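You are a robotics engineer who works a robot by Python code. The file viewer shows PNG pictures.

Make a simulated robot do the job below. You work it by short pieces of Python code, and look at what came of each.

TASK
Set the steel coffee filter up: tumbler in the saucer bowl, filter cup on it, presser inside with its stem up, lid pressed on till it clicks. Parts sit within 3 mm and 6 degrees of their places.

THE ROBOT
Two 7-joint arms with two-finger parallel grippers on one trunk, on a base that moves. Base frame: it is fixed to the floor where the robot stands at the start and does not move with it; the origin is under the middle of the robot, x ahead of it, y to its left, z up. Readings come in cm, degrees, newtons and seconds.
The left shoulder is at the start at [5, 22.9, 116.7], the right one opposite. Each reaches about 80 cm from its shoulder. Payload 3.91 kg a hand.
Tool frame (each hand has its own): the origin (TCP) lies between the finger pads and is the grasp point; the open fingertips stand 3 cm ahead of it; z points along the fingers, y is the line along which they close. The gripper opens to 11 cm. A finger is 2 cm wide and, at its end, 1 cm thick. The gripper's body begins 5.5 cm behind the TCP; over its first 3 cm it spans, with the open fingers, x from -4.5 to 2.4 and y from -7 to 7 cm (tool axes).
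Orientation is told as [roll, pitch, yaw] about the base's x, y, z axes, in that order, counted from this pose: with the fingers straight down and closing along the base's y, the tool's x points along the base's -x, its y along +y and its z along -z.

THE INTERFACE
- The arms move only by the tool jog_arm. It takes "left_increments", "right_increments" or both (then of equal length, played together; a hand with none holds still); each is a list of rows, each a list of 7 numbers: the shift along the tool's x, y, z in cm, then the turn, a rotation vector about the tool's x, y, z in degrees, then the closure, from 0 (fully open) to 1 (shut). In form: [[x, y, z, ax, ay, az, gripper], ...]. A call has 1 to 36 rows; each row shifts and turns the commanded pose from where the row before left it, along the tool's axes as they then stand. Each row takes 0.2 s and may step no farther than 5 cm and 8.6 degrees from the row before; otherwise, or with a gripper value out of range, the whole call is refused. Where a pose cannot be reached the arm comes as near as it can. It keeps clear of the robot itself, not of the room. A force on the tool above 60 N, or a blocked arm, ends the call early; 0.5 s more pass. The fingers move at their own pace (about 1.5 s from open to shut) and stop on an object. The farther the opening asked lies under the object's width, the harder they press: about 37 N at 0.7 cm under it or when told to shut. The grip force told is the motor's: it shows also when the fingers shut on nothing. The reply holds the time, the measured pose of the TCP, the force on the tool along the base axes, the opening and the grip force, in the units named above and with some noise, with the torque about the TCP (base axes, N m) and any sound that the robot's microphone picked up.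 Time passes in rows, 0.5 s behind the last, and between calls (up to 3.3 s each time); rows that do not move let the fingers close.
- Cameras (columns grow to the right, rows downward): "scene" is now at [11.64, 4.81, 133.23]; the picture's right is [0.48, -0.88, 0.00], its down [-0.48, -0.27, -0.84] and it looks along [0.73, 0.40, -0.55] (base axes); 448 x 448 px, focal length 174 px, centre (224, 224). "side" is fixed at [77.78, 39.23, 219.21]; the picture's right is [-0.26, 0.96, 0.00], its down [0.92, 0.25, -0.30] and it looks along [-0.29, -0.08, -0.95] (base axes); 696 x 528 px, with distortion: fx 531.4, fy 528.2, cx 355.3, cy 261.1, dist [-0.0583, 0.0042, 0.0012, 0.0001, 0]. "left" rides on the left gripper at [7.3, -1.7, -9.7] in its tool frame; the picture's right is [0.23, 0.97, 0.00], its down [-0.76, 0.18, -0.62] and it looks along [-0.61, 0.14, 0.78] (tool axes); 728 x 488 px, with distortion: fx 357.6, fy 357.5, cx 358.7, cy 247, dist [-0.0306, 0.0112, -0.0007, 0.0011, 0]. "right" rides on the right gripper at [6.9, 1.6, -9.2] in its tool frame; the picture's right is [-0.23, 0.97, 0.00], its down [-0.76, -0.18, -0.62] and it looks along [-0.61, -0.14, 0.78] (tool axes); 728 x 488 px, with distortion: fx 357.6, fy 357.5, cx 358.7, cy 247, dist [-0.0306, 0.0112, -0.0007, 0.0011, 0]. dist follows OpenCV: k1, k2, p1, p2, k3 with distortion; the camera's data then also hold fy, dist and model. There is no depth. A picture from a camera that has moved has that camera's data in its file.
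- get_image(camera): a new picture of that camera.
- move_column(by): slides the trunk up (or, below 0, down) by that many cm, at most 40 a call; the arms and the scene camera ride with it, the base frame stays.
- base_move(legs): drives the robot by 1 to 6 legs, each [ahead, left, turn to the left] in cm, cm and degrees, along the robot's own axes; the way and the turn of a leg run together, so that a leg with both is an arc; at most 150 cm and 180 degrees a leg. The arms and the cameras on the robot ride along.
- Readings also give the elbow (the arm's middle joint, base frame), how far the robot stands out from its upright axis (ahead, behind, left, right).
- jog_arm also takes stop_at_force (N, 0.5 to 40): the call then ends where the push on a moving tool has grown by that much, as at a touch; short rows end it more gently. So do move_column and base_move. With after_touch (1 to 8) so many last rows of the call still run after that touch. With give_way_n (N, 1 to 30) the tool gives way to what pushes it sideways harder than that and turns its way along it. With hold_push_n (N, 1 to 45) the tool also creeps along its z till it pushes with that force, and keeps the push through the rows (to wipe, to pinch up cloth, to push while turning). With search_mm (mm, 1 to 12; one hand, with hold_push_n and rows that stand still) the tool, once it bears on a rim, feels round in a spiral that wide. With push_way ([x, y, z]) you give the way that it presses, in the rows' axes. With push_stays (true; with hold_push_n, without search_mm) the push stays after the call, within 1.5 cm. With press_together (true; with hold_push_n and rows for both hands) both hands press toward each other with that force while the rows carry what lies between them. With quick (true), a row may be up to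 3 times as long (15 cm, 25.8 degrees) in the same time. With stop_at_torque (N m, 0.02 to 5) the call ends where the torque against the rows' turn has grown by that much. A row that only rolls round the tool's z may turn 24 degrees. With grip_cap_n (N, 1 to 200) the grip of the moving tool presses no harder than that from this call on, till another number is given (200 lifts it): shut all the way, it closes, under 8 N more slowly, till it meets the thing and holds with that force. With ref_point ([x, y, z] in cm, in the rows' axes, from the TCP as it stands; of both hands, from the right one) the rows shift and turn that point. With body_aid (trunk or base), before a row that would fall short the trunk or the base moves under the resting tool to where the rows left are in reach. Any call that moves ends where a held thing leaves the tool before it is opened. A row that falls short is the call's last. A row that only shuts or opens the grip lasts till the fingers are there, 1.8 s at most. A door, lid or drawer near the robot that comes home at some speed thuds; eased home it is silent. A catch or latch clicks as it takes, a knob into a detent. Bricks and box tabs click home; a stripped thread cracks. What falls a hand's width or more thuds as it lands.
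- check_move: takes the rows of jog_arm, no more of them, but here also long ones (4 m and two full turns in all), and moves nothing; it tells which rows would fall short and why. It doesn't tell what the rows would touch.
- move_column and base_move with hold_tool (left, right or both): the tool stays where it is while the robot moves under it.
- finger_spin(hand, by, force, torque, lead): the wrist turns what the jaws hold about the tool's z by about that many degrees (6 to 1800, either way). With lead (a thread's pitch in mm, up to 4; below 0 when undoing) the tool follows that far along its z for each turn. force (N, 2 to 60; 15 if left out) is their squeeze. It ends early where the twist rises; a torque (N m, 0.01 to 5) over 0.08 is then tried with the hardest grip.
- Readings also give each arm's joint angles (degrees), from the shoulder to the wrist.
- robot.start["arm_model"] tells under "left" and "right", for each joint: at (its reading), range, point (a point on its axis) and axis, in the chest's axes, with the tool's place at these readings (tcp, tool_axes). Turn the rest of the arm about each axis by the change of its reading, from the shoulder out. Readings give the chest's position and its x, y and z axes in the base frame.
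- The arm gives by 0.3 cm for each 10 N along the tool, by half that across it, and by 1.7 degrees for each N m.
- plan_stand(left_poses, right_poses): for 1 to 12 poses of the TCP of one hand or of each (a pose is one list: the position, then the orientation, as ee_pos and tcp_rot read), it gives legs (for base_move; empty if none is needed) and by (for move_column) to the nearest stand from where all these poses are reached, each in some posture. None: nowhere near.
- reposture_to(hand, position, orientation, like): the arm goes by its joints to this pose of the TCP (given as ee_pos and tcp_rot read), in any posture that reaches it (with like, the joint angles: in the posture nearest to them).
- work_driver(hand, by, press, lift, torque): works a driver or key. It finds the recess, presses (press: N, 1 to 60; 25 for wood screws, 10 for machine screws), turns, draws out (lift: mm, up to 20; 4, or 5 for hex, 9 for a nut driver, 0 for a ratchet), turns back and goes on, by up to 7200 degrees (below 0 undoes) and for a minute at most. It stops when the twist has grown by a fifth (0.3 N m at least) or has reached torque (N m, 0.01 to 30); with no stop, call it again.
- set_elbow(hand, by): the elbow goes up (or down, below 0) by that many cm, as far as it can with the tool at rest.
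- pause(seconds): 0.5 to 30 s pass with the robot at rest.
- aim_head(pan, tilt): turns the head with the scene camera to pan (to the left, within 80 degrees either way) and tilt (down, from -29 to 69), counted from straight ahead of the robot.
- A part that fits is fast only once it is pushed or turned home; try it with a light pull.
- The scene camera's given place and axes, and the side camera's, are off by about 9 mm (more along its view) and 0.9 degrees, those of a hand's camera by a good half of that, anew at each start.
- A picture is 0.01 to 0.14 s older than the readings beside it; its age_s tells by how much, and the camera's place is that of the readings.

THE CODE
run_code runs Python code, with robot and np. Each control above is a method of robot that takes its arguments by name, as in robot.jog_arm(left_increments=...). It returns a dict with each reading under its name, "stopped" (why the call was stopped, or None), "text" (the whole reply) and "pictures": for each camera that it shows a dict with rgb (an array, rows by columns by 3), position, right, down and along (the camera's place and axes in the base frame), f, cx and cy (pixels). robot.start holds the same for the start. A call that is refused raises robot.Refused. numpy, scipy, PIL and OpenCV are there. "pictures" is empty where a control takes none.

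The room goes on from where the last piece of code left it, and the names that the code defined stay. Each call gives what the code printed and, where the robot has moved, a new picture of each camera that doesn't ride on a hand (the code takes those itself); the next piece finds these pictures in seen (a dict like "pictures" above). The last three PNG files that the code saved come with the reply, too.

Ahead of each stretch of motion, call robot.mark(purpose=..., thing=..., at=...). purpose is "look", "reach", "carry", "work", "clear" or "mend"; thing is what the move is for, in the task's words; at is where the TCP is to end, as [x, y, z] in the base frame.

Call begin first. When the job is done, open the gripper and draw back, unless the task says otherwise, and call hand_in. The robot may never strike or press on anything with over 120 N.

Request:
begin()

```text
The code runs in /workdir/runs/start0.
time: 0.0
left_ee_pos: [39.89, 41.58, 136.21]
left_tcp_rot: [0.0, 0.0, 0.0]
left_force: [0.0, -0.1, -0.3]
left_moment: [-0.01, -0.02, 0.03]
left_finger_gap: 11.01
left_grasp_force: 0.1
left_joint angles: [-15.0, 144.5, 26.3, 58.4, 136.9, -115.2, 0.2]
left_elbow: [13.38, 40.05, 140.99]
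right_ee_pos: [28.44, 4.03, 135.97]
right_tcp_rot: [0.0, -0.1, 0.0]
right_force: [0.7, 0.1, -0.1]
right_moment: [0.0, 0.0, -0.03]
right_finger_gap: 10.99
right_grasp_force: 0.1
right_joint angles: [140.4, 2.3, -77.7, 69.5, -42.9, 115.2, -95.9]
right_elbow: [24.39, -22.4, 140.95]
trunk travel left (down, up): [-38.7, 11.6]
robot x, y, heading: [-0.02, 0.36, 0.0]
stands out: [44.4, 29.5, 48.5, 29.5]
chest position: [-0.03, -0.19, 116.69]
chest axes: [[1.0, 0.0, 0.0], [0.0, 1.0, 0.0], [0.0, 0.0, 1.0]]
head pan, tilt: [28.9, 33.4]
at 0 s; pictures: scene, side
```

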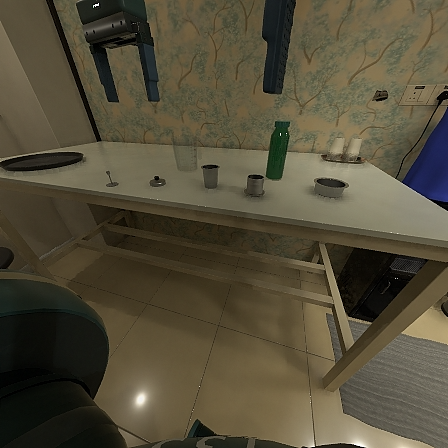

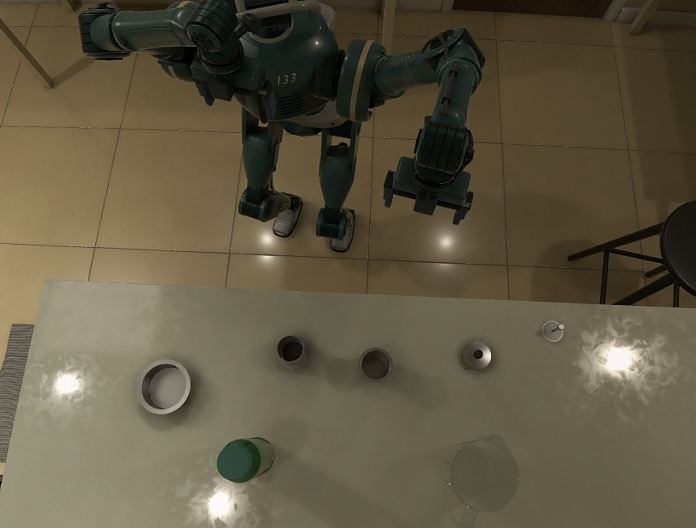

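```python
import numpy as np, cv2
from PIL import Image
st=robot.start
print(st.keys())
for k,v in st.items():
    if k not in('pictures','text'): print(k,v)
for k,p in st['pictures'].items():
    print(k,{a:(b if a!='rgb' else b.shape) for a,b in p.items()})
def crop(p,x0,y0,x1,y1,s,name):
    im=p['rgb'] if isinstance(p,dict) else p
    c=cv2.resize(np.ascontiguousarray(im[y0:y1,x0:x1]),None,fx=s,fy=s,interpolation=cv2.INTER_CUBIC)
    Image.fromarray(c).save(name)
crop(st['pictures']['scene'],90,110,370,220,5,'a.png')
crop(st['pictures']['side'],120,300,600,500,3,'b.png')
```

```text
dict_keys(['stopped', 'text', 'time', 'left_ee_pos', 'left_tcp_rot', 'left_force', 'left_moment', 'left_finger_gap', 'left_grasp_force', 'left_joint angles', 'left_elbow', 'right_ee_pos', 'right_tcp_rot', 'right_force', 'right_moment', 'right_finger_gap', 'right_grasp_force', 'right_joint angles', 'right_elbow', 'trunk travel left (down, up)', 'robot x, y, heading', 'stands out', 'chest position', 'chest axes', 'head pan, tilt', 'pictures', 'arm_model'])
stopped None
time 0.0
left_ee_pos [39.89, 41.58, 136.21]
left_tcp_rot [0.0, 0.0, 0.0]
left_force [0.0, -0.1, -0.3]
left_moment [-0.01, -0.02, 0.03]
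left_finger_gap 11.01
left_grasp_force 0.1
left_joint angles [-15.0, 144.5, 26.3, 58.4, 136.9, -115.2, 0.2]
left_elbow [13.38, 40.05, 140.99]
right_ee_pos [28.44, 4.03, 135.97]
right_tcp_rot [0.0, -0.1, 0.0]
right_force [0.7, 0.1, -0.1]
right_moment [0.0, 0.0, -0.03]
right_finger_gap 10.99
right_grasp_force 0.1
right_joint angles [140.4, 2.3, -77.7, 69.5, -42.9, 115.2, -95.9]
right_elbow [24.39, -22.4, 140.95]
trunk travel left (down, up) [-38.7, 11.6]
robot x, y, heading [-0.02, 0.36, 0.0]
stands out [44.4, 29.5, 48.5, 29.5]
chest position [-0.03, -0.19, 116.69]
chest axes [[1.0, 0.0, 0.0], [0.0, 1.0, 0.0], [0.0, 0.0, 1.0]]
head pan, tilt [28.9, 33.4]
arm_model {'left': {'at': [-15.01, 144.47, 26.34, 58.44, 136.9, -115.17, 0.2], 'range': [[-66.0, 170.0], [-23.0, 147.0], [-147.0, 147.0], [2.0, 144.0], [-164.0, 164.0], [-115.0, 115.0], [-172.0, 172.0]], 'point': [[5.0, 16.46, 0.0], [5.0, 22.9, 0.0], [6.96, 28.3, 7.31], [13.4, 40.19, 24.4], [21.47, 41.53, 29.81], [39.93, 41.45, 38.49], [39.93, 41.46, 32.99]], 'axis': [[0.0, -1.0, 0.0], [0.9659, 0.0, -0.259], [-0.2108, -0.5811, -0.786], [0.2936, 0.7294, -0.6179], [-0.9048, 0.0035, -0.4257], [-0.0037, -1.0, -0.0005], [-0.0005, -0.0005, 1.0]], 'slides': [False, False, False, False, False, False, False], 'tcp': [39.94, 41.46, 19.49], 'tool_axes': [[-1.0, 0.0003, -0.0005], [0.0003, 1.0, 0.0005], [0.0005, 0.0005, -1.0]]}, 'right': {'at': [140.43, 2.35, -77.74, 69.47, -42.89, 115.16, -95.93], 'range': [[-66.0, 170.0], [-23.0, 147.0], [-147.0, 147.0], [2.0, 144.0], [-164.0, 164.0], [-115.0, 115.0], [-172.0, 172.0]], 'point': [[5.0, -16.46, 0.0], [5.0, -22.9, 0.0], [10.92, -23.28, 7.16], [24.45, -22.22, 24.21], [26.64, -14.34, 29.62], [28.56, 4.02, 38.31], [28.56, 4.02, 32.81]], 'axis': [[0.0, -1.0, 0.0], [0.7708, 0.0, -0.637], [0.6365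, -0.041, 0.7702], [-0.7588, -0.2122, 0.6158], [0.0938, 0.9, 0.4257], [-0.9946, 0.1037, -0.0001], [0.0002, 0.0006, -1.0]], 'slides': [False, False, False, False, False, False, False], 'tcp': [28.56, 4.03, 19.31], 'tool_axes': [[-1.0, 0.0004, -0.0002], [0.0004, 1.0, 0.0006], [0.0002, 0.0006, -1.0]]}}
scene {'position': array([ 11.64,   4.81, 133.23]), 'right': array([ 0.4836, -0.8753,  0.    ]), 'down': array([-0.4815, -0.266 , -0.8351]), 'along': array([ 0.7309,  0.4039, -0.5501]), 'f': 173.9, 'cx': 224.0, 'cy': 224.0, 'age_s': 0.091, 'rgb': (448, 448, 3)}
right {'position': array([ 21.66,   5.55, 145.29]), 'right': array([0.2264, 0.9741, 0.0011]), 'down': array([ 0.7624, -0.1779,  0.6221]), 'along': array([ 0.6062, -0.14  , -0.7829]), 'f': 357.6, 'cx': 358.7, 'cy': 247.0, 'fy': 357.5, 'dist': array([-0.0306,  0.0112, -0.0007,  0.0011,  0.    ]), 'model': 'radial', 'age_s': 0.117, 'rgb': (488, 728, 3)}
left {'position': array([ 32.75,  39.84, 146.  ]), 'right': array([-2.275e-01,  9.738e-01,  1.000e-04]), 'down': array([0.7607, 0.1776, 0.6243]), 'along': array([ 0.608 ,  0.1421, -0.7811]), 'f': 357.6, 'cx': 358.7, 'cy': 247.0, 'fy': 357.5, 'dist': array([-0.0306,  0.0112, -0.0007,  0.0011,  0.    ]), 'model': 'radial', 'age_s': 0.096, 'rgb': (488, 728, 3)}
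side {'position': array([ 77.78,  39.23, 219.21]), 'right': array([-0.2643,  0.9645,  0.    ]), 'down': array([ 0.919 ,  0.2518, -0.3035]), 'along': array([-0.2927, -0.0802, -0.9528]), 'f': 531.4, 'cx': 355.3, 'cy': 261.1, 'fy': 528.2, 'dist': array([-0.0583,  0.0042,  0.0012,  0.0001,  0.    ]), 'model': 'radial', 'age_s': 0.12, 'rgb': (528, 696, 3)}
at 0 s; pictures: a.png, b.png
```

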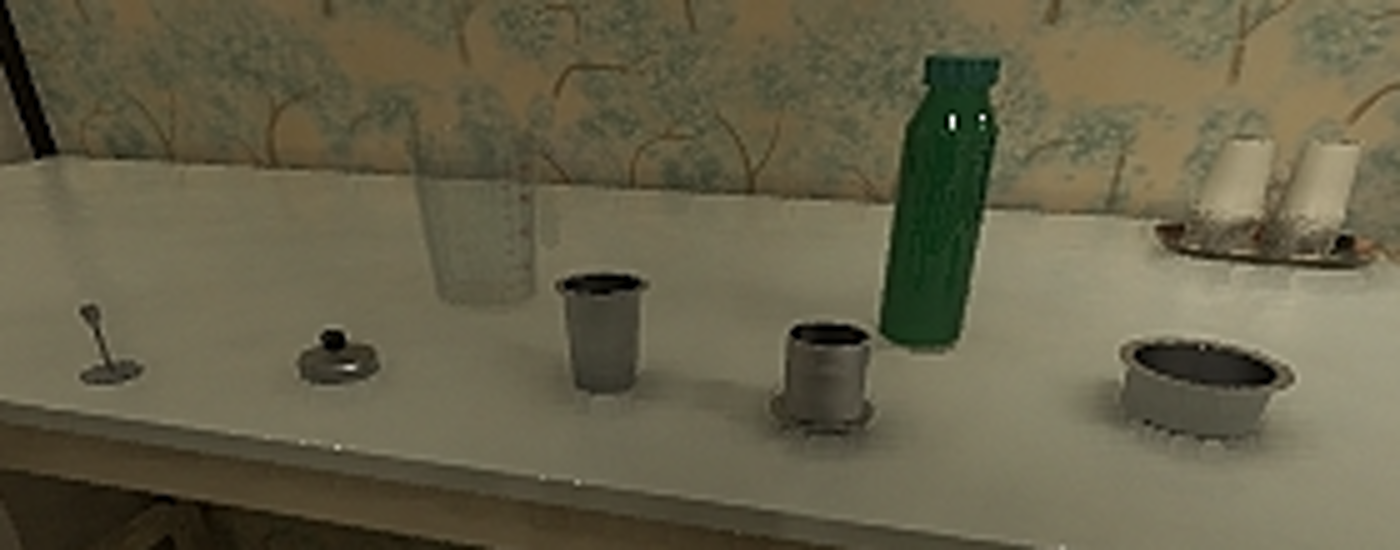

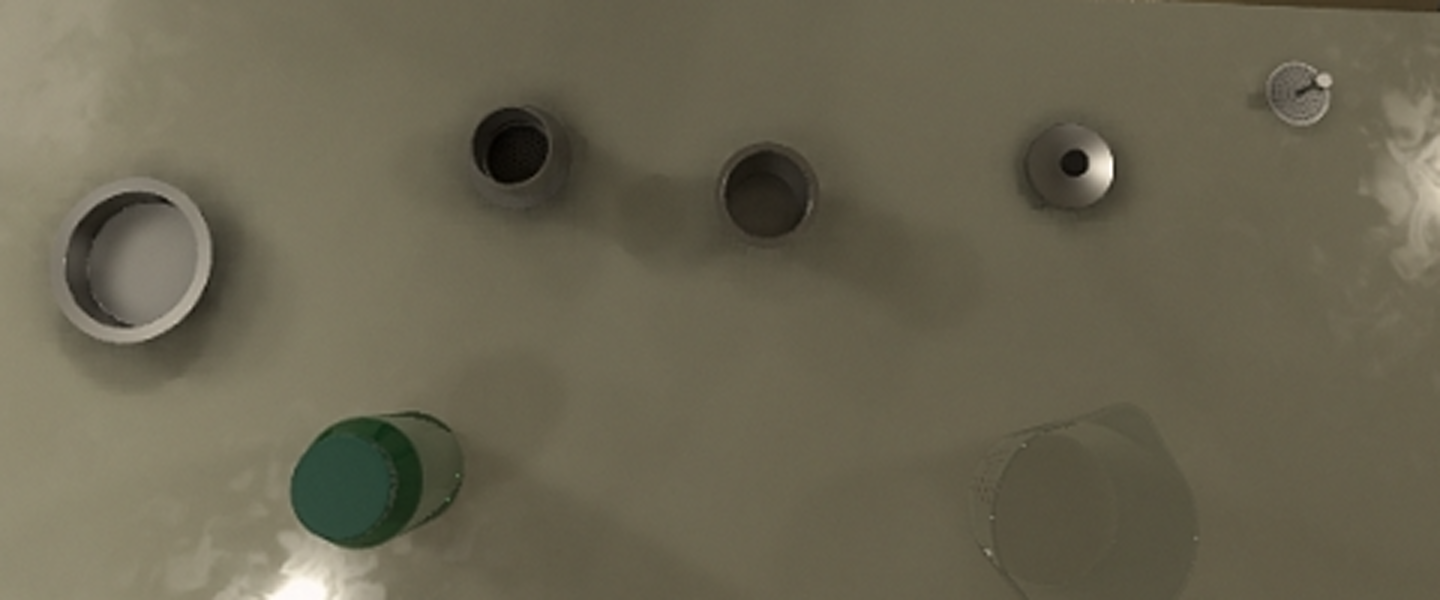

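```python
P=st['pictures']
Image.fromarray(P['left']['rgb']).save('a.png')
Image.fromarray(P['right']['rgb']).save('b.png')
def Kd(p):
    K=np.array([[p['f'],0,p['cx']],[0,p.get('fy',p['f']),p['cy']],[0,0,1.]])
    d=np.array(p.get('dist',np.zeros(5)),float)
    return K,d
def Rcam(p):
    R=np.array([p['right'],p['down'],p['along']],float).T
    u,s,vt=np.linalg.svd(R); return u@vt
def ray(p,u,v):
    K,d=Kd(p)
    xy=cv2.undistortPoints(np.array([[[u,v]]],float),K,d)[0,0]
    r=Rcam(p)@np.array([xy[0],xy[1],1.])
    return np.array(p['position'],float), r/np.linalg.norm(r)
def proj(p,X):
    K,d=Kd(p); X=np.atleast_2d(np.array(X,float))
    Xc=(X-np.array(p['position']))@Rcam(p)
    return cv2.projectPoints(Xc,np.zeros(3),np.zeros(3),K,d)[0][:,0]
def onz(p,u,v,z):
    o,r=ray(p,u,v); return o+r*(z-o[2])/r[2]
def tri(obs):
    A=np.zeros((3,3));b=np.zeros(3)
    for p,u,v in obs:
        o,r=ray(p,u,v);M=np.eye(3)-np.outer(r,r);A+=M;b+=M@o
    X=np.linalg.solve(A,b)
    return X,[np.round(proj(p,X)[0]-[u,v],1) for p,u,v in obs]
sc=lambda x,y:(P['scene'],90+(x+.5)/5-.5,110+(y+.5)/5-.5)
sd=lambda x,y:(P['side'],120+(x+.5)/3-.5,300+(y+.5)/3-.5)
for n,a,b in [('bowl rim',(1207,364),(133,260)),('cup rim',(829,333),(511,146)),('tumbler rim',(602,284),(768,193)),('lid knob',(333,338),(1074,162)),('presser top',(90,310),(1324,80)),('presser base',(111,373),(1298,93)),('bottle top',(963,58),(341,487))]:
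    print(n,tri([sc(*a),sd(*b)]))
```

```text
bowl rim (array([ 80.2207441 ,   0.54766677, 112.22239505]), [array([ 0., -0.]), array([0., 0.])])
cup rim (array([ 66.46399313,  23.01971063, 114.78235304]), [array([ 0.5, -0. ]), array([ 0.9, -0.1])])
tumbler rim (array([ 65.11137464,  39.95845516, 116.06989575]), [array([0.4, 0. ]), array([ 0.7, -0.2])])
lid knob (array([ 56.97185607,  59.49630363, 111.3027448 ]), [array([0.8, 0.1]), array([ 1.1, -0.7])])
presser top (array([ 47.65919028,  74.24432784, 113.77189498]), [array([0.5, 0.1]), array([ 0.6, -0.6])])
presser base (array([ 47.60243236,  74.27147589, 108.86958551]), [array([0.8, 0.1]), array([ 0.9, -0.8])])
bottle top (array([ 87.93550212,  22.02724702, 129.60788792]), [array([ 0.5, -0.1]), array([1., 0.])])
at 0 s; pictures: a.png, b.png
```

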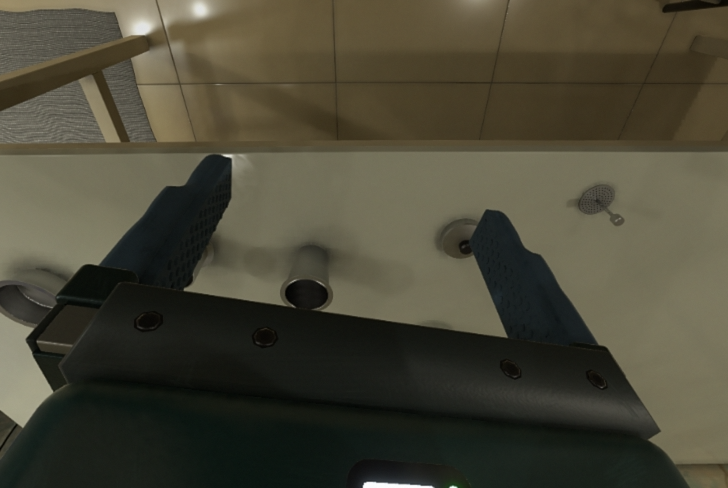

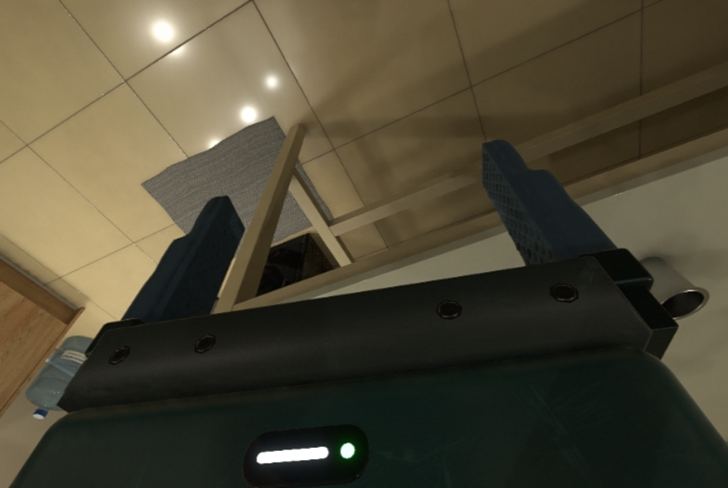

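```python
zt=108.5
a=onz(P['side'],44,280,zt);b=onz(P['side'],695,307,zt);print(a,b,np.degrees(np.arctan2(-(b-a)[0],(b-a)[1])))
a2=onz(P['left'],5,155,zt);b2=onz(P['left'],720,151,zt);print(a2,b2,np.degrees(np.arctan2(-(b2-a2)[0],(b2-a2)[1])))
th=np.arctan2(-(b-a)[0],(b-a)[1]);V=np.array([np.cos(th),np.sin(th),0]);U=np.array([-np.sin(th),np.cos(th),0])
print('edge v',a@V,b@V,a2@V,b2@V,'corner u',a@U)
obj={'bowl':[80.2,.5,112.2],'cup':[66.5,23,114.8],'tum':[65.1,40,116.1],'lid':[57,59.5,111.3],'pre':[47.6,74.3,113.8],'bottle':[87.9,22,129.6]}
obj['jug']=onz(P['side'],471,469,zt)
for k,v in obj.items(): print(k,np.round([np.dot(v,V),np.dot(v,U)],1))
print(obj['jug'])
print('tum',tri([sc(602,284),sd(768,193),(P['left'],306.5,293)]))
print('pre',tri([sc(111,373),sd(1298,93),(P['left'],596,198.5)]))
poses=[[65.1,40,115,0,0,18],[80.2,.5,116,0,0,0],[80.2,.5,134,0,0,0],[66.5,23,114,0,0,18],[57,59.5,113,0,0,30],[47.6,74.3,115,0,0,40],[47.6,74.3,124,0,0,40]]
r=robot.plan_stand(left_poses=poses);print(r)
crop(P['scene'],0,120,448,448,3,'a.png')
crop(P['side'],60,0,520,300,3,'b.png')
crop(P['left'],250,160,650,330,3.5,'c.png')
```

```text
[ 66.12168954 -35.19604629 108.5       ] [ 34.33154731 104.08846989 108.5       ] 12.856892750438908
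[ 58.0954783    4.50596235 108.5       ] [ 39.33324006  82.96913022 108.5       ] 13.448136230919026
edge v 56.63223764879678 56.63223764879678 57.641611566269695 56.80912706720434 corner u -49.026820830392076
bowl [ 78.3 -17.4]
cup [70.   7.6]
tum [72.4 24.5]
lid [68.8 45.3]
pre [62.9 61.8]
bottle [90.6  1.9]
jug [91.4 44. ]
[ 79.2833434   63.17664877 108.5       ]
tum (array([ 65.06791204,  40.28328806, 115.79653368]), [array([-0.4,  0.7]), array([2.3, 0.2]), array([-4.8,  1.8])])
pre (array([ 47.7119481 ,  73.88931856, 108.71256371]), [array([1.8, 0.6]), array([-1.2, -0.6]), array([7.3, 0.3])])
{'stopped': None, 'text': 'legs: [[37.5, 7.5, 0.0]]\nby: 10.0', 'legs': [[37.5, 7.5, 0.0]], 'by': 10.0, 'pictures': {}}
at 0 s; pictures: scene, side, a.png, b.png, c.png
```

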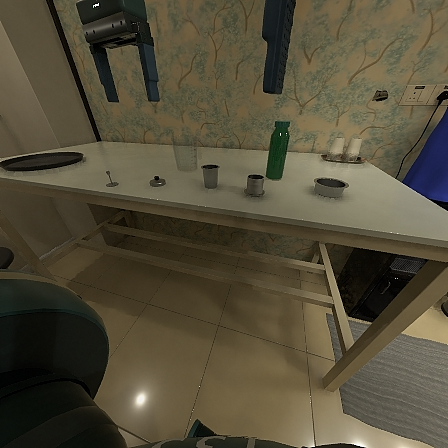

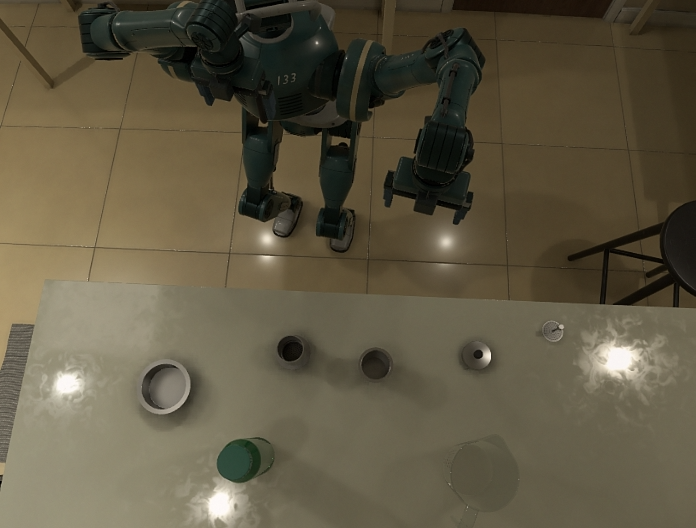

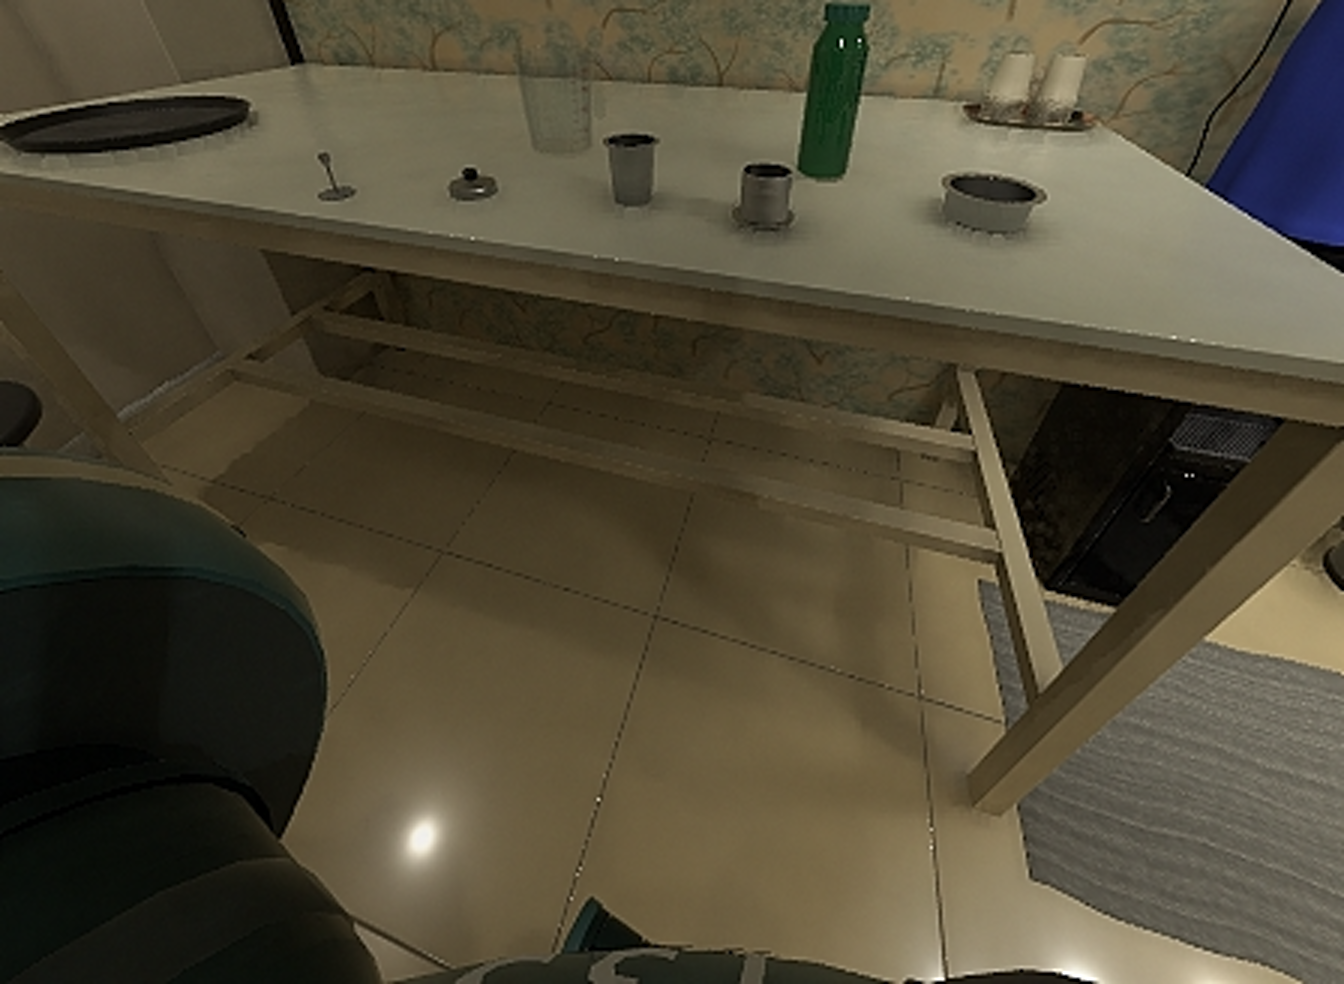

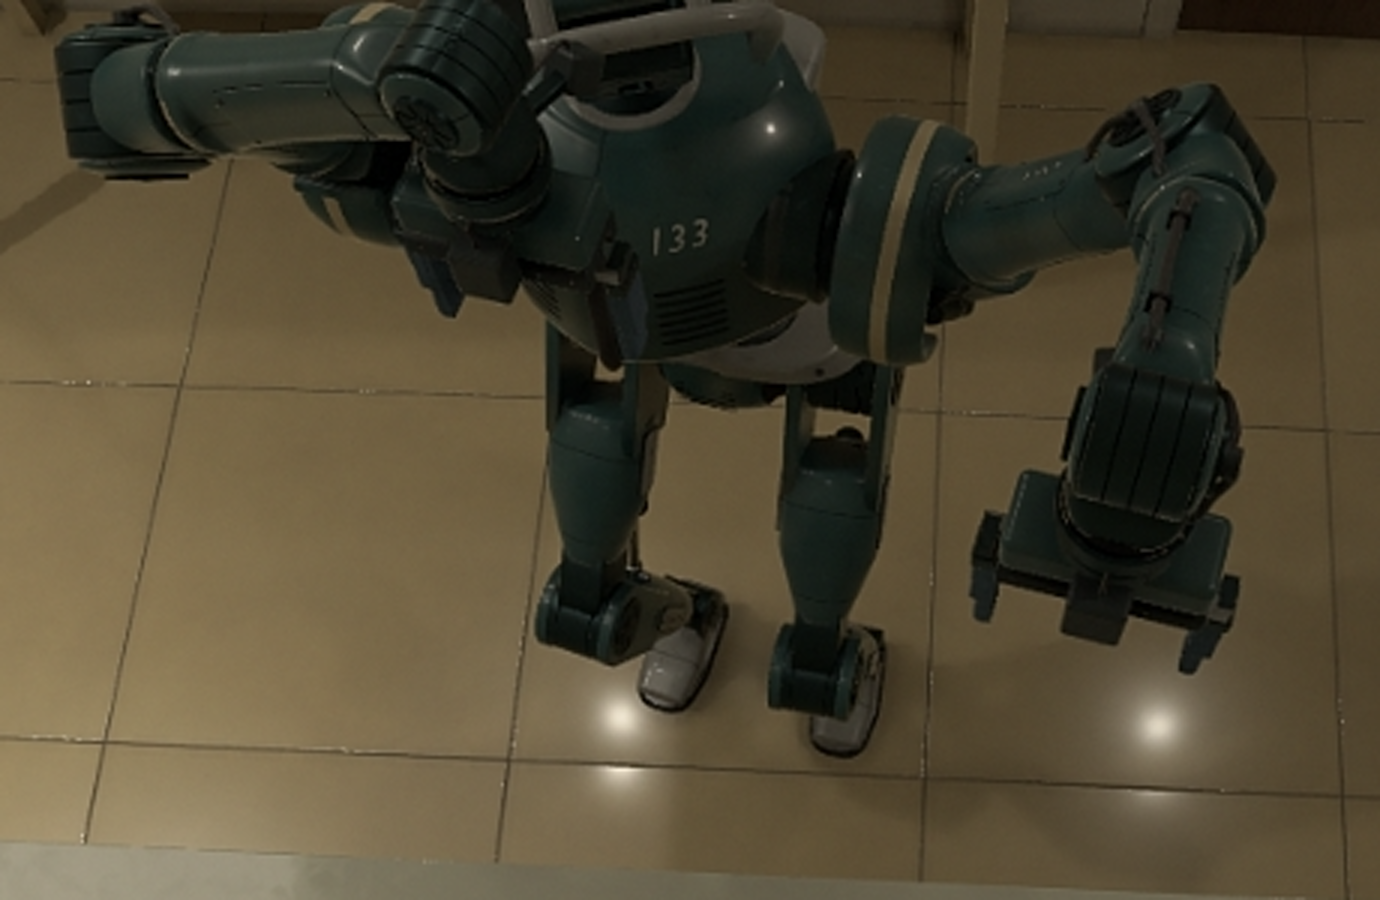

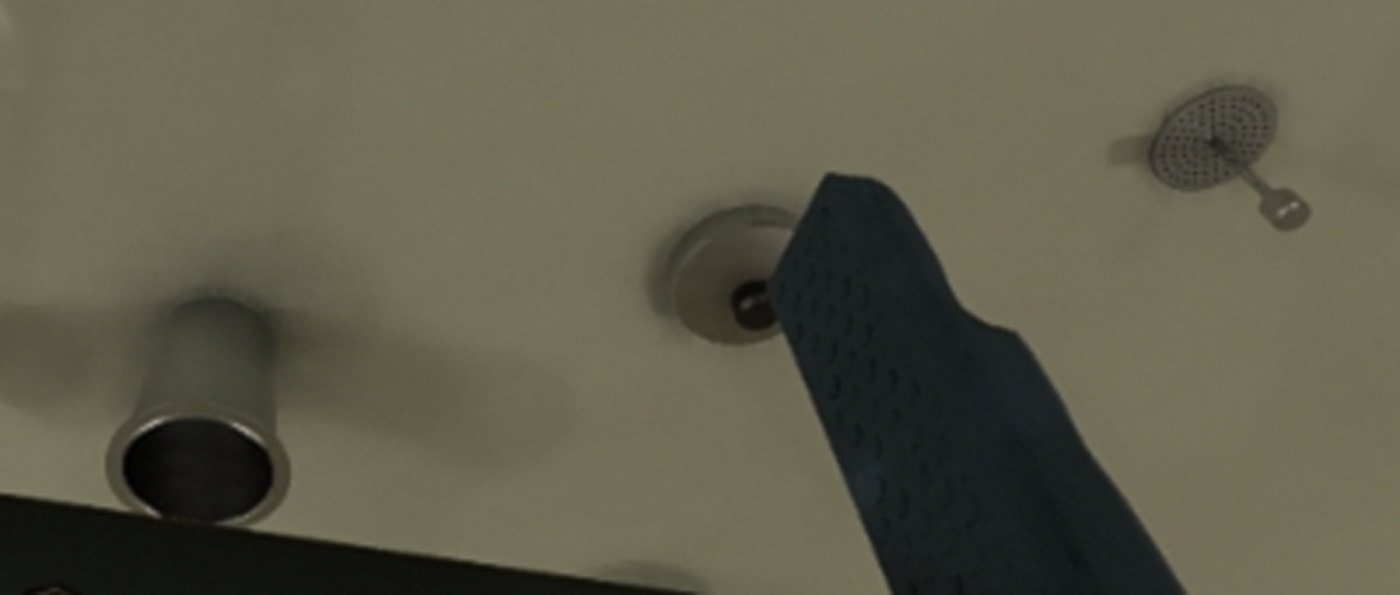

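```python
from scipy.spatial.transform import Rotation as Rot
from scipy.optimize import least_squares
for z in (115,105,97,90): print('chest',z,onz(P['side'],277,122,z).round(1),'pelvis',onz(P['side'],305,136,z).round(1))
for z in (60,50,40): print('knee',z,onz(P['side'],262,221,z).round(1))
R0=np.diag([-1.,1,-1])
def Rt(rpy): return Rot.from_euler('xyz',rpy,degrees=True).as_matrix()@R0
def rpy_of(R): return Rot.from_matrix(R@R0).as_euler('xyz',degrees=True)
AM=st['arm_model']
def fk(h,q):
    m=AM[h];R=np.eye(3);t=np.zeros(3);el=None
    for i in range(7):
        a=np.array(m['axis'][i]);p=np.array(m['point'][i])
        if i==3: el=R@p+t
        Ri=Rot.from_rotvec(a/np.linalg.norm(a)*np.radians(q[i]-m['at'][i])).as_matrix()
        t=R@(p-Ri@p)+t;R=R@Ri
    return R@np.array(m['tcp'])+t,R@np.array(m['tool_axes']).T,el
def ik(h,pos,rpy,stand,q0=None):
    cx,cy,cz,hd=stand;Rc=Rot.from_euler('z',hd,degrees=True).as_matrix()
    p=Rc.T@(np.array(pos)-[cx,cy,cz]);R=Rc.T@Rt(rpy);rg=np.array(AM[h]['range'])
    q0=np.clip(AM[h]['at'] if q0 is None else q0,rg[:,0]+1,rg[:,1]-1)
    def f(q):
        a,B,_=fk(h,q);return np.r_[a-p,30*Rot.from_matrix(B@R.T).as_rotvec(),0.002*(q-q0)]
    s=least_squares(f,q0,bounds=(rg[:,0],rg[:,1]));return s.x,np.linalg.norm(s.fun[:6]),Rc@fk(h,s.x)[2]+[cx,cy,cz]
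for (v0,u0) in [(33,-8),(33,-10),(31,-10)]:
    c=v0*V+u0*U;stand=[c[0],c[1],127.7,13];print(stand);q=None
    for ps in [[65.1,40,117,0,0,0],[80.2,.5,117,0,0,0],[80.2,.5,133,0,0,0],[66.5,23,115,0,0,0],[57,59.5,113,0,0,13],[47.6,74.3,115,0,0,13],[47.6,74.3,128,0,0,13]]:
        q,e,el=ik('left',ps[:3],ps[3:],stand,q);print(ps,q.round(0),round(e,2),el.round(0))
```

```text
chest 115 [ 18.4   4.6 115. ] pelvis [ 20.2  11.8 115. ]
chest 105 [ 12.7   1.3 105. ] pelvis [ 14.7   9.2 105. ]
chest 97 [ 8.1 -1.4 97. ] pelvis [10.3  7.1 97. ]
chest 90 [ 4.2 -3.7 90. ] pelvis [ 6.4  5.2 90. ]
knee 60 [23.6 -6.9 60. ]
knee 50 [20.2 -9.7 50. ]
knee 40 [ 16.8 -12.6  40. ]
[np.float64(33.95278658178784), np.float64(-0.45638068711105273), 127.7, 13]
[65.1, 40, 117, 0, 0, 0] [-24. 128.  21. 114. 120. -70.  20.] 0.0 [ 38.  48. 145.]
[80.2, 0.5, 117, 0, 0, 0] [-66. 147.  79. 112. 108. -68.  63.] 17.03 [ 54.  43. 138.]
[80.2, 0.5, 133, 0, 0, 0] [-59. 147.  90. 104. 119. -81.  61.] 18.21 [ 53.  43. 142.]
[66.5, 23, 115, 0, 0, 0] [-66. 135.  75. 121. 106. -84.  60.] 0.0 [ 50.  48. 137.]
[57, 59.5, 113, 0, 0, 13] [-66.  88.  74.  97.  90. -98.   5.] 0.0 [ 28.  53. 128.]
[47.6, 74.3, 115, 0, 0, 13] [ -63.   87.   78.   65.   82. -103.  -29.] 0.0 [ 27.  53. 127.]
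[47.6, 74.3, 128, 0, 0, 13] [ -16.  102.   39.   52.   85. -115.  -34.] 0.0 [ 30.  53. 134.]
[np.float64(34.39781993821392), np.float64(-2.4062384541464157), 127.7, 13]
[65.1, 40, 117, 0, 0, 0] [-22. 126.  19. 112. 119. -72.  18.] 0.0 [ 37.  47. 144.]
[80.2, 0.5, 117, 0, 0, 0] [-66. 147.  78. 111. 108. -70.  62.] 15.4 [ 55.  41. 138.]
[80.2, 0.5, 133, 0, 0, 0] [-59. 147.  90. 103. 119. -83.  60.] 16.65 [ 53.  41. 142.]
[66.5, 23, 115, 0, 0, 0] [-66. 131.  75. 122. 105. -85.  57.] 0.0 [ 49.  47. 136.]
[57, 59.5, 113, 0, 0, 13] [-66.  88.  74.  93.  90. -98.   1.] 0.0 [ 28.  52. 128.]
[47.6, 74.3, 115, 0, 0, 13] [ -63.   89.   77.   58.   82. -102.  -33.] 0.0 [ 29.  52. 128.]
[47.6, 74.3, 128, 0, 0, 13] [ -31.  103.   56.   43.   80. -115.  -40.] 0.0 [ 33.  51. 135.]
[np.float64(32.44796217117856), np.float64(-2.8512718105725012), 127.7, 13]
[65.1, 40, 117, 0, 0, 0] [-26. 129.  21. 108. 121. -71.  16.] 0.0 [ 37.  46. 145.]
[80.2, 0.5, 117, 0, 0, 0] [-66. 147.  78. 109. 108. -69.  60.] 15.99 [ 53.  41. 138.]
[80.2, 0.5, 133, 0, 0, 0] [-60. 147.  90. 101. 117. -83.  58.] 17.26 [ 52.  41. 141.]
[66.5, 23, 115, 0, 0, 0] [-66. 133.  74. 118. 105. -85.  54.] 0.0 [ 47.  46. 136.]
[57, 59.5, 113, 0, 0, 13] [-65.  92.  72.  89.  91. -97.   1.] 0.0 [ 28.  51. 128.]
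[47.6, 74.3, 115, 0, 0, 13] [ -62.   93.   74.   54.   85. -100.  -34.] 0.0 [ 29.  51. 129.]
[47.6, 74.3, 128, 0, 0, 13] [ -45.  107.   73.   37.   75. -115.  -42.] 0.0 [ 33.  51. 135.]
at 0 s; pictures: none, as the robot has not moved
```

```python
def ikm(h,pos,rpy,stand,q0=None):
    cx,cy,cz,hd=stand;Rc=Rot.from_euler('z',hd,degrees=True).as_matrix()
    p=Rc.T@(np.array(pos)-[cx,cy,cz]);R=Rc.T@Rt(rpy);rg=np.array(AM[h]['range'])
    q0=np.clip(AM[h]['at'] if q0 is None else q0,rg[:,0]+1,rg[:,1]-1)
    def f(q):
        a,B,_=fk(h,q);m=np.minimum(q-rg[:,0],rg[:,1]-q)
        return np.r_[a-p,30*Rot.from_matrix(B@R.T).as_rotvec(),0.0005*(q-q0),0.01*np.maximum(0,25-m)]
    s=least_squares(f,q0,bounds=(rg[:,0],rg[:,1]),max_nfev=60);q=s.x
    return q,np.linalg.norm(s.fun[:6]),Rc@fk(h,q)[2]+[cx,cy,cz],np.minimum(q-rg[:,0],rg[:,1]-q).min()
for (v0,u0,hd) in [(33,-8,-5),(31,-6,-17),(30,-4,-25),(29,-2,-32)]:
    c=v0*V+u0*U;stand=[c[0],c[1],127.7,hd];print(np.round(stand,1));q=None
    for ps in [[65.1,40,117,0,0,0],[80.2,.5,117,0,0,0],[80.2,.5,133,0,0,0],[66.5,23,115,0,0,0],[57,59.5,113,0,0,13],[47.6,74.3,115,0,0,13],[47.6,74.3,124,0,0,13]]:
        q,e,el,m=ikm('left',ps[:3],ps[3:],stand,q);print(ps,q.round(0),round(e,2),el.round(0),round(m))
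```

```text
[ 34.   -0.5 127.7  -5. ]
[65.1, 40, 117, 0, 0, 0] [ 34. 118. -32. 126. 112. -81.  23.] 0.0 [ 37.  50. 140.] 18
[80.2, 0.5, 117, 0, 0, 0] [-66. 147.  76. 104. 109. -79.  73.] 5.8 [ 67.  35. 138.] 0
[80.2, 0.5, 133, 0, 0, 0] [-59. 147.  90.  95. 118. -97.  70.] 7.58 [ 65.  35. 142.] 0
[66.5, 23, 115, 0, 0, 0] [-41. 111.  52. 136. 107. -85.  66.] 0.0 [ 52.  49. 136.] 8
[57, 59.5, 113, 0, 0, 13] [ -58.   58.   84.  103.   78. -115.   -3.] 0.01 [ 31.  50. 120.] 0
[47.6, 74.3, 115, 0, 0, 13] [ -62.   63.   99.   67.   63. -115.  -40.] 0.01 [ 32.  51. 122.] 0
[47.6, 74.3, 124, 0, 0, 13] [ -66.   67.  110.   64.   59. -115.  -42.] 5.61 [ 34.  52. 124.] 0
[ 31.6   1.  127.7 -17. ]
[65.1, 40, 117, 0, 0, 0] [ 66. 124. -59. 129. 107. -91.  25.] 0.0 [ 37.  51. 135.] 15
[80.2, 0.5, 117, 0, 0, 0] [107.  35. -98.  97. 104. -90.  78.] 0.0 [ 72.  29. 135.] 25
[80.2, 0.5, 133, 0, 0, 0] [ 141.   23. -123.   81.  136.  -92.   61.] 0.0 [ 65.  26. 150.] 23
[66.5, 23, 115, 0, 0, 0] [ 138.   88. -122.  141.  103.  -98.   70.] 0.01 [ 55.  50. 129.] 3
[57, 59.5, 113, 0, 0, 13] [ 83. 138. -82. 104.  96. -92.  -4.] 0.0 [ 29.  49. 131.] 9
[47.6, 74.3, 115, 0, 0, 13] [ 76. 135. -83.  66. 100. -92. -39.] 0.0 [ 31.  50. 133.] 12
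[47.6, 74.3, 124, 0, 0, 13] [ 56. 137. -76.  58. 116. -94. -44.] 0.0 [ 33.  48. 140.] 10
[ 30.1   2.8 127.7 -25. ]
[65.1, 40, 117, 0, 0, 0] [ 76. 133. -66. 131. 106. -94.  26.] 0.0 [ 37.  51. 133.] 13
[80.2, 0.5, 117, 0, 0, 0] [ 110.   43. -101.  100.  104.  -90.   80.] 0.0 [ 73.  30. 135.] 25
[80.2, 0.5, 133, 0, 0, 0] [ 142.   31. -124.   84.  132.  -94.   66.] 0.0 [ 67.  27. 149.] 21
[66.5, 23, 115, 0, 0, 0] [ 48. 103. -35. 143. 106. -91.  70.] 0.01 [ 54.  50. 133.] 1
[57, 59.5, 113, 0, 0, 13] [  95.  147.  -81.  105.   89. -102.   -5.] 0.02 [ 30.  49. 126.] 0
[47.6, 74.3, 115, 0, 0, 13] [ 78. 145. -85.  66.  99. -92. -40.] 0.01 [ 31.  49. 133.] 2
[47.6, 74.3, 124, 0, 0, 13] [ 59. 145. -84.  59. 118. -93. -46.] 0.01 [ 34.  48. 141.] 2
[ 28.7   4.5 127.7 -32. ]
[65.1, 40, 117, 0, 0, 0] [ 81. 140. -69. 132. 106. -96.  25.] 0.01 [ 37.  51. 132.] 7
[80.2, 0.5, 117, 0, 0, 0] [ 112.   50. -104.  102.  104.  -90.   82.] 0.0 [ 74.  30. 135.] 25
[80.2, 0.5, 133, 0, 0, 0] [ 143.   38. -125.   86.  129.  -96.   69.] 0.0 [ 68.  28. 147.] 19
[66.5, 23, 115, 0, 0, 0] [ 63. 110. -50. 144. 107. -91.  69.] 0.25 [ 54.  50. 133.] 0
[57, 59.5, 113, 0, 0, 13] [ 106.  147.  -77.   99.   79. -115.   -6.] 2.89 [ 35.  50. 121.] 0
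[47.6, 74.3, 115, 0, 0, 13] [ 103.  147.  -65.   65.   65. -113.  -44.] 0.01 [ 34.  50. 123.] 0
[47.6, 74.3, 124, 0, 0, 13] [  82.  147.  -64.   58.   84. -112.  -44.] 0.01 [ 34.  50. 132.] 0
at 0 s; pictures: none, as the robot has not moved
```

```python
def rows_between(p0,Ra,p1,Rb,g,n=1,ease=False):
    p0=np.array(p0,float);p1=np.array(p1,float)
    rv=Rot.from_matrix(Ra.T@Rb).as_rotvec();rows=[];pp=p0;Rp=Ra
    for i in range(1,n+1):
        s=i/n
        if ease: s=s*s*(3-2*s)
        p=p0+(p1-p0)*s;R=Ra@Rot.from_rotvec(rv*s).as_matrix()
        rows.append([*map(float,Rp.T@(p-pp)),*map(float,np.degrees(Rot.from_matrix(Rp.T@R).as_rotvec())),float(g)]);pp=p;Rp=R
    return rows
def chain(p0,r0,ws,g=0):
    rows=[];p=np.array(p0,float);R=Rt(r0)
    for w in ws:
        rows+=rows_between(p,R,w[:3],Rt(w[3:]),g);p=np.array(w[:3],float);R=Rt(w[3:])
    return rows
off=np.array([33,0,11,0,0,0.])
L=[[65.1,40,128,0,0,0],[65.1,40,116,0,0,0],[65.1,40,127,0,0,0],[80.2,.5,127,0,0,0],[80.2,.5,116,0,0,0],[80.2,.5,126,0,0,0],[66.5,23,124,0,0,0],[66.5,23,114,0,0,0],[66.5,23,126,0,0,0],[80.2,.5,126,0,0,0],[80.2,.5,130,0,0,0],[47.6,74.3,124,0,0,13],[47.6,74.3,115,0,0,13],[47.6,74.3,124,0,0,13],[80.2,.5,133,0,0,0],[80.2,.5,123,0,0,0],[57,59.5,122,0,0,13],[57,59.5,113,0,0,13],[57,59.5,122,0,0,13],[80.2,.5,130,0,0,0]]
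h=np.array([np.cos(np.radians(80)),np.sin(np.radians(80)),0])
rp=np.array([80.2,.5,128])-23*h
Rp=[*rp,0,-40,85];print(Rp,Rt(Rp[3:]).round(2))
lr=chain(st['left_ee_pos'],st['left_tcp_rot'],[np.array(w)-off for w in L])
rr=chain(st['right_ee_pos'],st['right_tcp_rot'],[np.array(Rp)-off]*len(L))
print(robot.check_move(left_increments=lr,right_increments=rr)['text'])
print(robot.check_move(right_increments=rr[:1])['text'])
print(ikm('right',Rp[:3],Rp[3:],[33,0,127.7,0]))
```

```text
[np.float64(76.2060919136606), np.float64(-22.150578319280786), np.float64(128.0), 0, -40, 85] [[-0.07 -1.    0.06]
 [-0.76  0.09  0.64]
 [-0.64  0.   -0.77]]
Traceback (most recent call last):
  File "code6", line 23, in <module>
    print(robot.check_move(left_increments=lr,right_increments=rr)['text'])
          ~~~~~~~~~~~~~~~~^^^^^^^^^^^^^^^^^^^^^^^^^^^^^^^^^^^^^^^^
Refused: row 17 goes too far
at 0 s; pictures: scene, side
```

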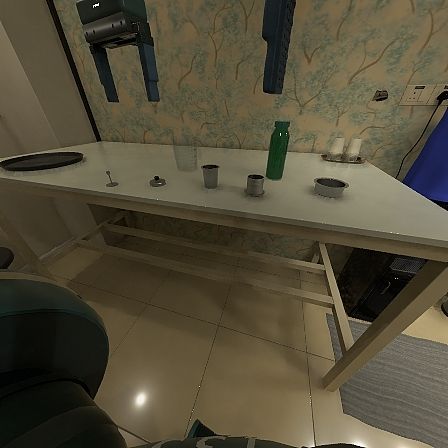

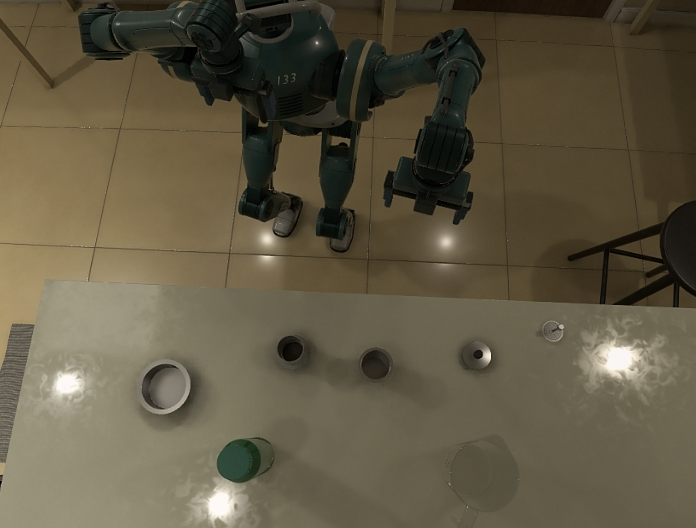

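```python
print(robot.check_move(left_increments=lr[:16],right_increments=rr[:16])['text'])
print(robot.check_move(right_increments=rr[:1])['text'])
print(ikm('right',Rp[:3],Rp[3:],[33,0,127.7,0]))
```

```text
left hand would fall short: row 4, 5, 6, 7, 10, 11, 12, 15, 16 (row 4: joint 1, 2 at its end (1 is at the shoulder); short by 12.5 cm and 0.0 degrees; another posture of the arm reaches the last pose; with body_aid the robot looks for a place from which the rows are in reach)
right hand would fall short: row 1, 2, 3, 4, 5, 6, 7, 8, 9, 10, 11, 12, 13, 14, 15, 16 (row 1: joint 6, 7 at its end (1 is at the shoulder); short by 8.0 cm and 21.0 degrees; another posture of the arm reaches the last pose; with body_aid the robot looks for a place from which the rows are in reach)
right hand would fall short: row 1 (row 1: joint 6, 7 at its end (1 is at the shoulder); short by 8.0 cm and 21.0 degrees; another posture of the arm reaches the last pose; with body_aid the robot looks for a place from which the rows are in reach)
(array([  64.23386354,   35.41502087,  -11.74187177,  118.56112783,
        -74.85580921,  115.        , -172.        ]), np.float64(12.026168143692617), array([ 61.81032989, -40.53688272, 118.37868538]), np.float64(1.4210854715202004e-14))
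at 0 s; pictures: scene, side
```

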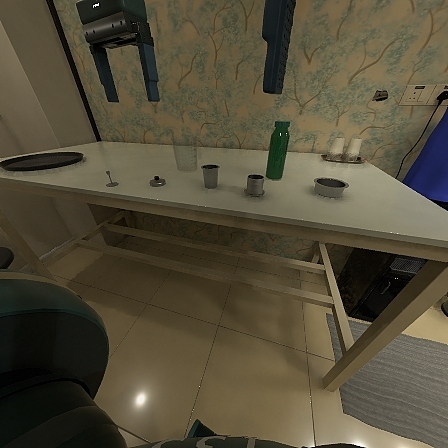

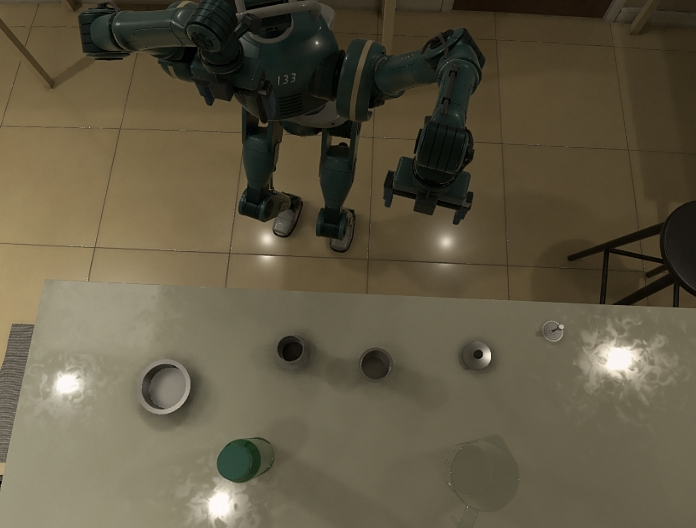

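```python
def tostart(w,stand):
    cx,cy,dz,hd=stand;Rc=Rot.from_euler('z',hd,degrees=True).as_matrix()
    return np.r_[Rc.T@(np.array(w[:3])-[cx,cy,dz]),w[3],w[4],w[5]-hd]
L2=[L[i] for i in (0,1,2,3,4,5,6,7,8,9,10,11,12,13,14,15)]
for (v0,u0,hd) in [(31,-8,-17),(30,-8,-22),(30,-10,-17),(30,-10,-22),(28,-8,-25),(30,-6,-27)]:
    c=v0*V+u0*U;stand=[c[0],c[1],11,hd]
    lr=chain(st['left_ee_pos'],st['left_tcp_rot'],[tostart(w,stand) for w in L2])
    rr=chain(st['right_ee_pos'],st['right_tcp_rot'],[[30,-10,130,0,0,0]]*len(L2))
    print(np.round(stand,1),robot.check_move(left_increments=lr,right_increments=rr)['text'])
    print('   right unmoved:',robot.check_move(left_increments=lr)['text'])
```

```text
[ 32.   -0.9  11.  -17. ] left hand would fall short: row 15 (row 15: joint 2 at its end (1 is at the shoulder); short by 0.6 cm and 0.0 degrees; another posture of the arm reaches the last pose; with body_aid the robot looks for a place from which the rows are in reach)
   right unmoved: left hand would fall short: row 15 (row 15: joint 2 at its end (1 is at the shoulder); short by 0.6 cm and 0.0 degrees; another posture of the arm reaches the last pose; with body_aid the robot looks for a place from which the rows are in reach)
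[ 31.   -1.1  11.  -22. ] left hand would fall short: row 7 (row 7: joint 6 at its end (1 is at the shoulder); short by 1.7 cm and 0.0 degrees; another posture of the arm reaches the last pose; with body_aid the robot looks for a place from which the rows are in reach)
   right unmoved: left hand would fall short: row 7 (row 7: joint 6 at its end (1 is at the shoulder); short by 1.7 cm and 0.0 degrees; another posture of the arm reaches the last pose; with body_aid the robot looks for a place from which the rows are in reach)
[ 31.5  -3.1  11.  -17. ] every row is in reach
   right unmoved: every row is in reach
[ 31.5  -3.1  11.  -22. ] left hand would fall short: row 7 (row 7: joint 6 at its end (1 is at the shoulder); short by 3.1 cm and 0.0 degrees; another posture of the arm reaches the last pose; with body_aid the robot looks for a place from which the rows are in reach)
   right unmoved: left hand would fall short: row 7 (row 7: joint 6 at its end (1 is at the shoulder); short by 3.1 cm and 0.0 degrees; another posture of the arm reaches the last pose; with body_aid the robot looks for a place from which the rows are in reach)
[ 29.1  -1.6  11.  -25. ] every row is in reach
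   right unmoved: every row is in reach
[ 30.6   0.8  11.  -27. ] left hand would fall short: row 8, 12, 13, 14, 15 (row 8: joint 4 at its end (1 is at the shoulder); short by 1.3 cm and 0.0 degrees; another posture of the arm reaches the last pose; with body_aid the robot looks for a place from which the rows are in reach)
   right unmoved: left hand would fall short: row 8, 12, 13, 14, 15 (row 8: joint 4 at its end (1 is at the shoulder); short by 1.3 cm and 0.0 degrees; another posture of the arm reaches the last pose; with body_aid the robot looks for a place from which the rows are in reach)
at 0 s; pictures: scene, side
```

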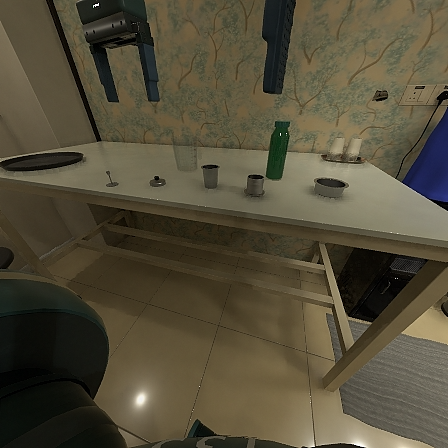

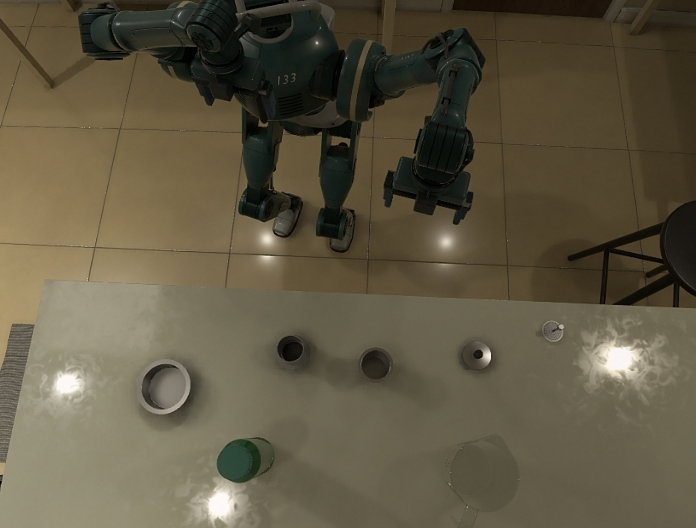

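```python
L3=[L[i] for i in (0,3,6,9,11,14,15,16,17,18,19)]
for stand in [(30.3,-3.3,11,-19),(30.3,-2,11,-18),(30.3,-4.5,11,-20),(29,-3.3,11,-19),(31.3,-3.3,11,-19),(29.5,-3,11,-20)]:
    out=[]
    for LL in (L2,L3):
        lr=chain(st['left_ee_pos'],st['left_tcp_rot'],[tostart(w,stand) for w in LL])
        try: out.append(robot.check_move(left_increments=lr)['text'][:130])
        except Exception as e: out.append(robot.check_move(left_increments=lr[:-1])['text'][:130])
    print(stand,out)
r=robot.get_image(camera='left');print(r['text']);print(r.keys());print({k:v for k,v in r['pictures']['left'].items() if k!='rgb'})
```

```text
(30.3, -3.3, 11, -19) ['left hand would fall short: row 7 (row 7: joint 6 at its end (1 is at the shoulder); short by 1.0 cm and 0.0 degrees; another post', 'left hand would fall short: row 3, 8, 9, 10 (row 3: joint 6 at its end (1 is at the shoulder); short by 1.0 cm and 0.0 degrees; an']
(30.3, -2, 11, -18) ['every row is in reach', 'left hand would fall short: row 5, 8, 9, 10 (row 5: joint 6 at its end (1 is at the shoulder); short by 53.0 cm and 8.0 degrees; a']
(30.3, -4.5, 11, -20) ['every row is in reach', 'left hand would fall short: row 8, 9, 10 (row 8: joint 6 at its end (1 is at the shoulder); short by 39.5 cm and 8.0 degrees; anot']
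(29, -3.3, 11, -19) ['left hand would fall short: row 7 (row 7: joint 6 at its end (1 is at the shoulder); short by 0.4 cm and 0.0 degrees; another post', 'left hand would fall short: row 3, 8, 9, 10 (row 3: joint 6 at its end (1 is at the shoulder); short by 0.6 cm and 0.0 degrees; an']
(31.3, -3.3, 11, -19) ['left hand would fall short: row 7 (row 7: joint 6 at its end (1 is at the shoulder); short by 1.7 cm and 0.0 degrees; another post', 'left hand would fall short: row 3, 8, 9, 10 (row 3: joint 6 at its end (1 is at the shoulder); short by 1.5 cm and 0.0 degrees; an']
(29.5, -3, 11, -20) ['left hand would fall short: row 7 (row 7: joint 6 at its end (1 is at the shoulder); short by 1.0 cm and 0.0 degrees; another post', 'left hand would fall short: row 3, 8, 9, 10 (row 3: joint 6 at its end (1 is at the shoulder); short by 1.0 cm and 0.0 degrees; an']
taken
dict_keys(['stopped', 'text', 'taken', 'pictures'])
{'position': array([ 32.75,  39.84, 146.  ]), 'right': array([-2.275e-01,  9.738e-01,  1.000e-04]), 'down': array([0.7607, 0.1776, 0.6243]), 'along': array([ 0.608 ,  0.1421, -0.7811]), 'f': 357.6, 'cx': 358.7, 'cy': 247.0, 'fy': 357.5, 'dist': array([-0.0306,  0.0112, -0.0007,  0.0011,  0.    ]), 'model': 'radial', 'age_s': 0.096}
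at 0 s; pictures: scene, side
```

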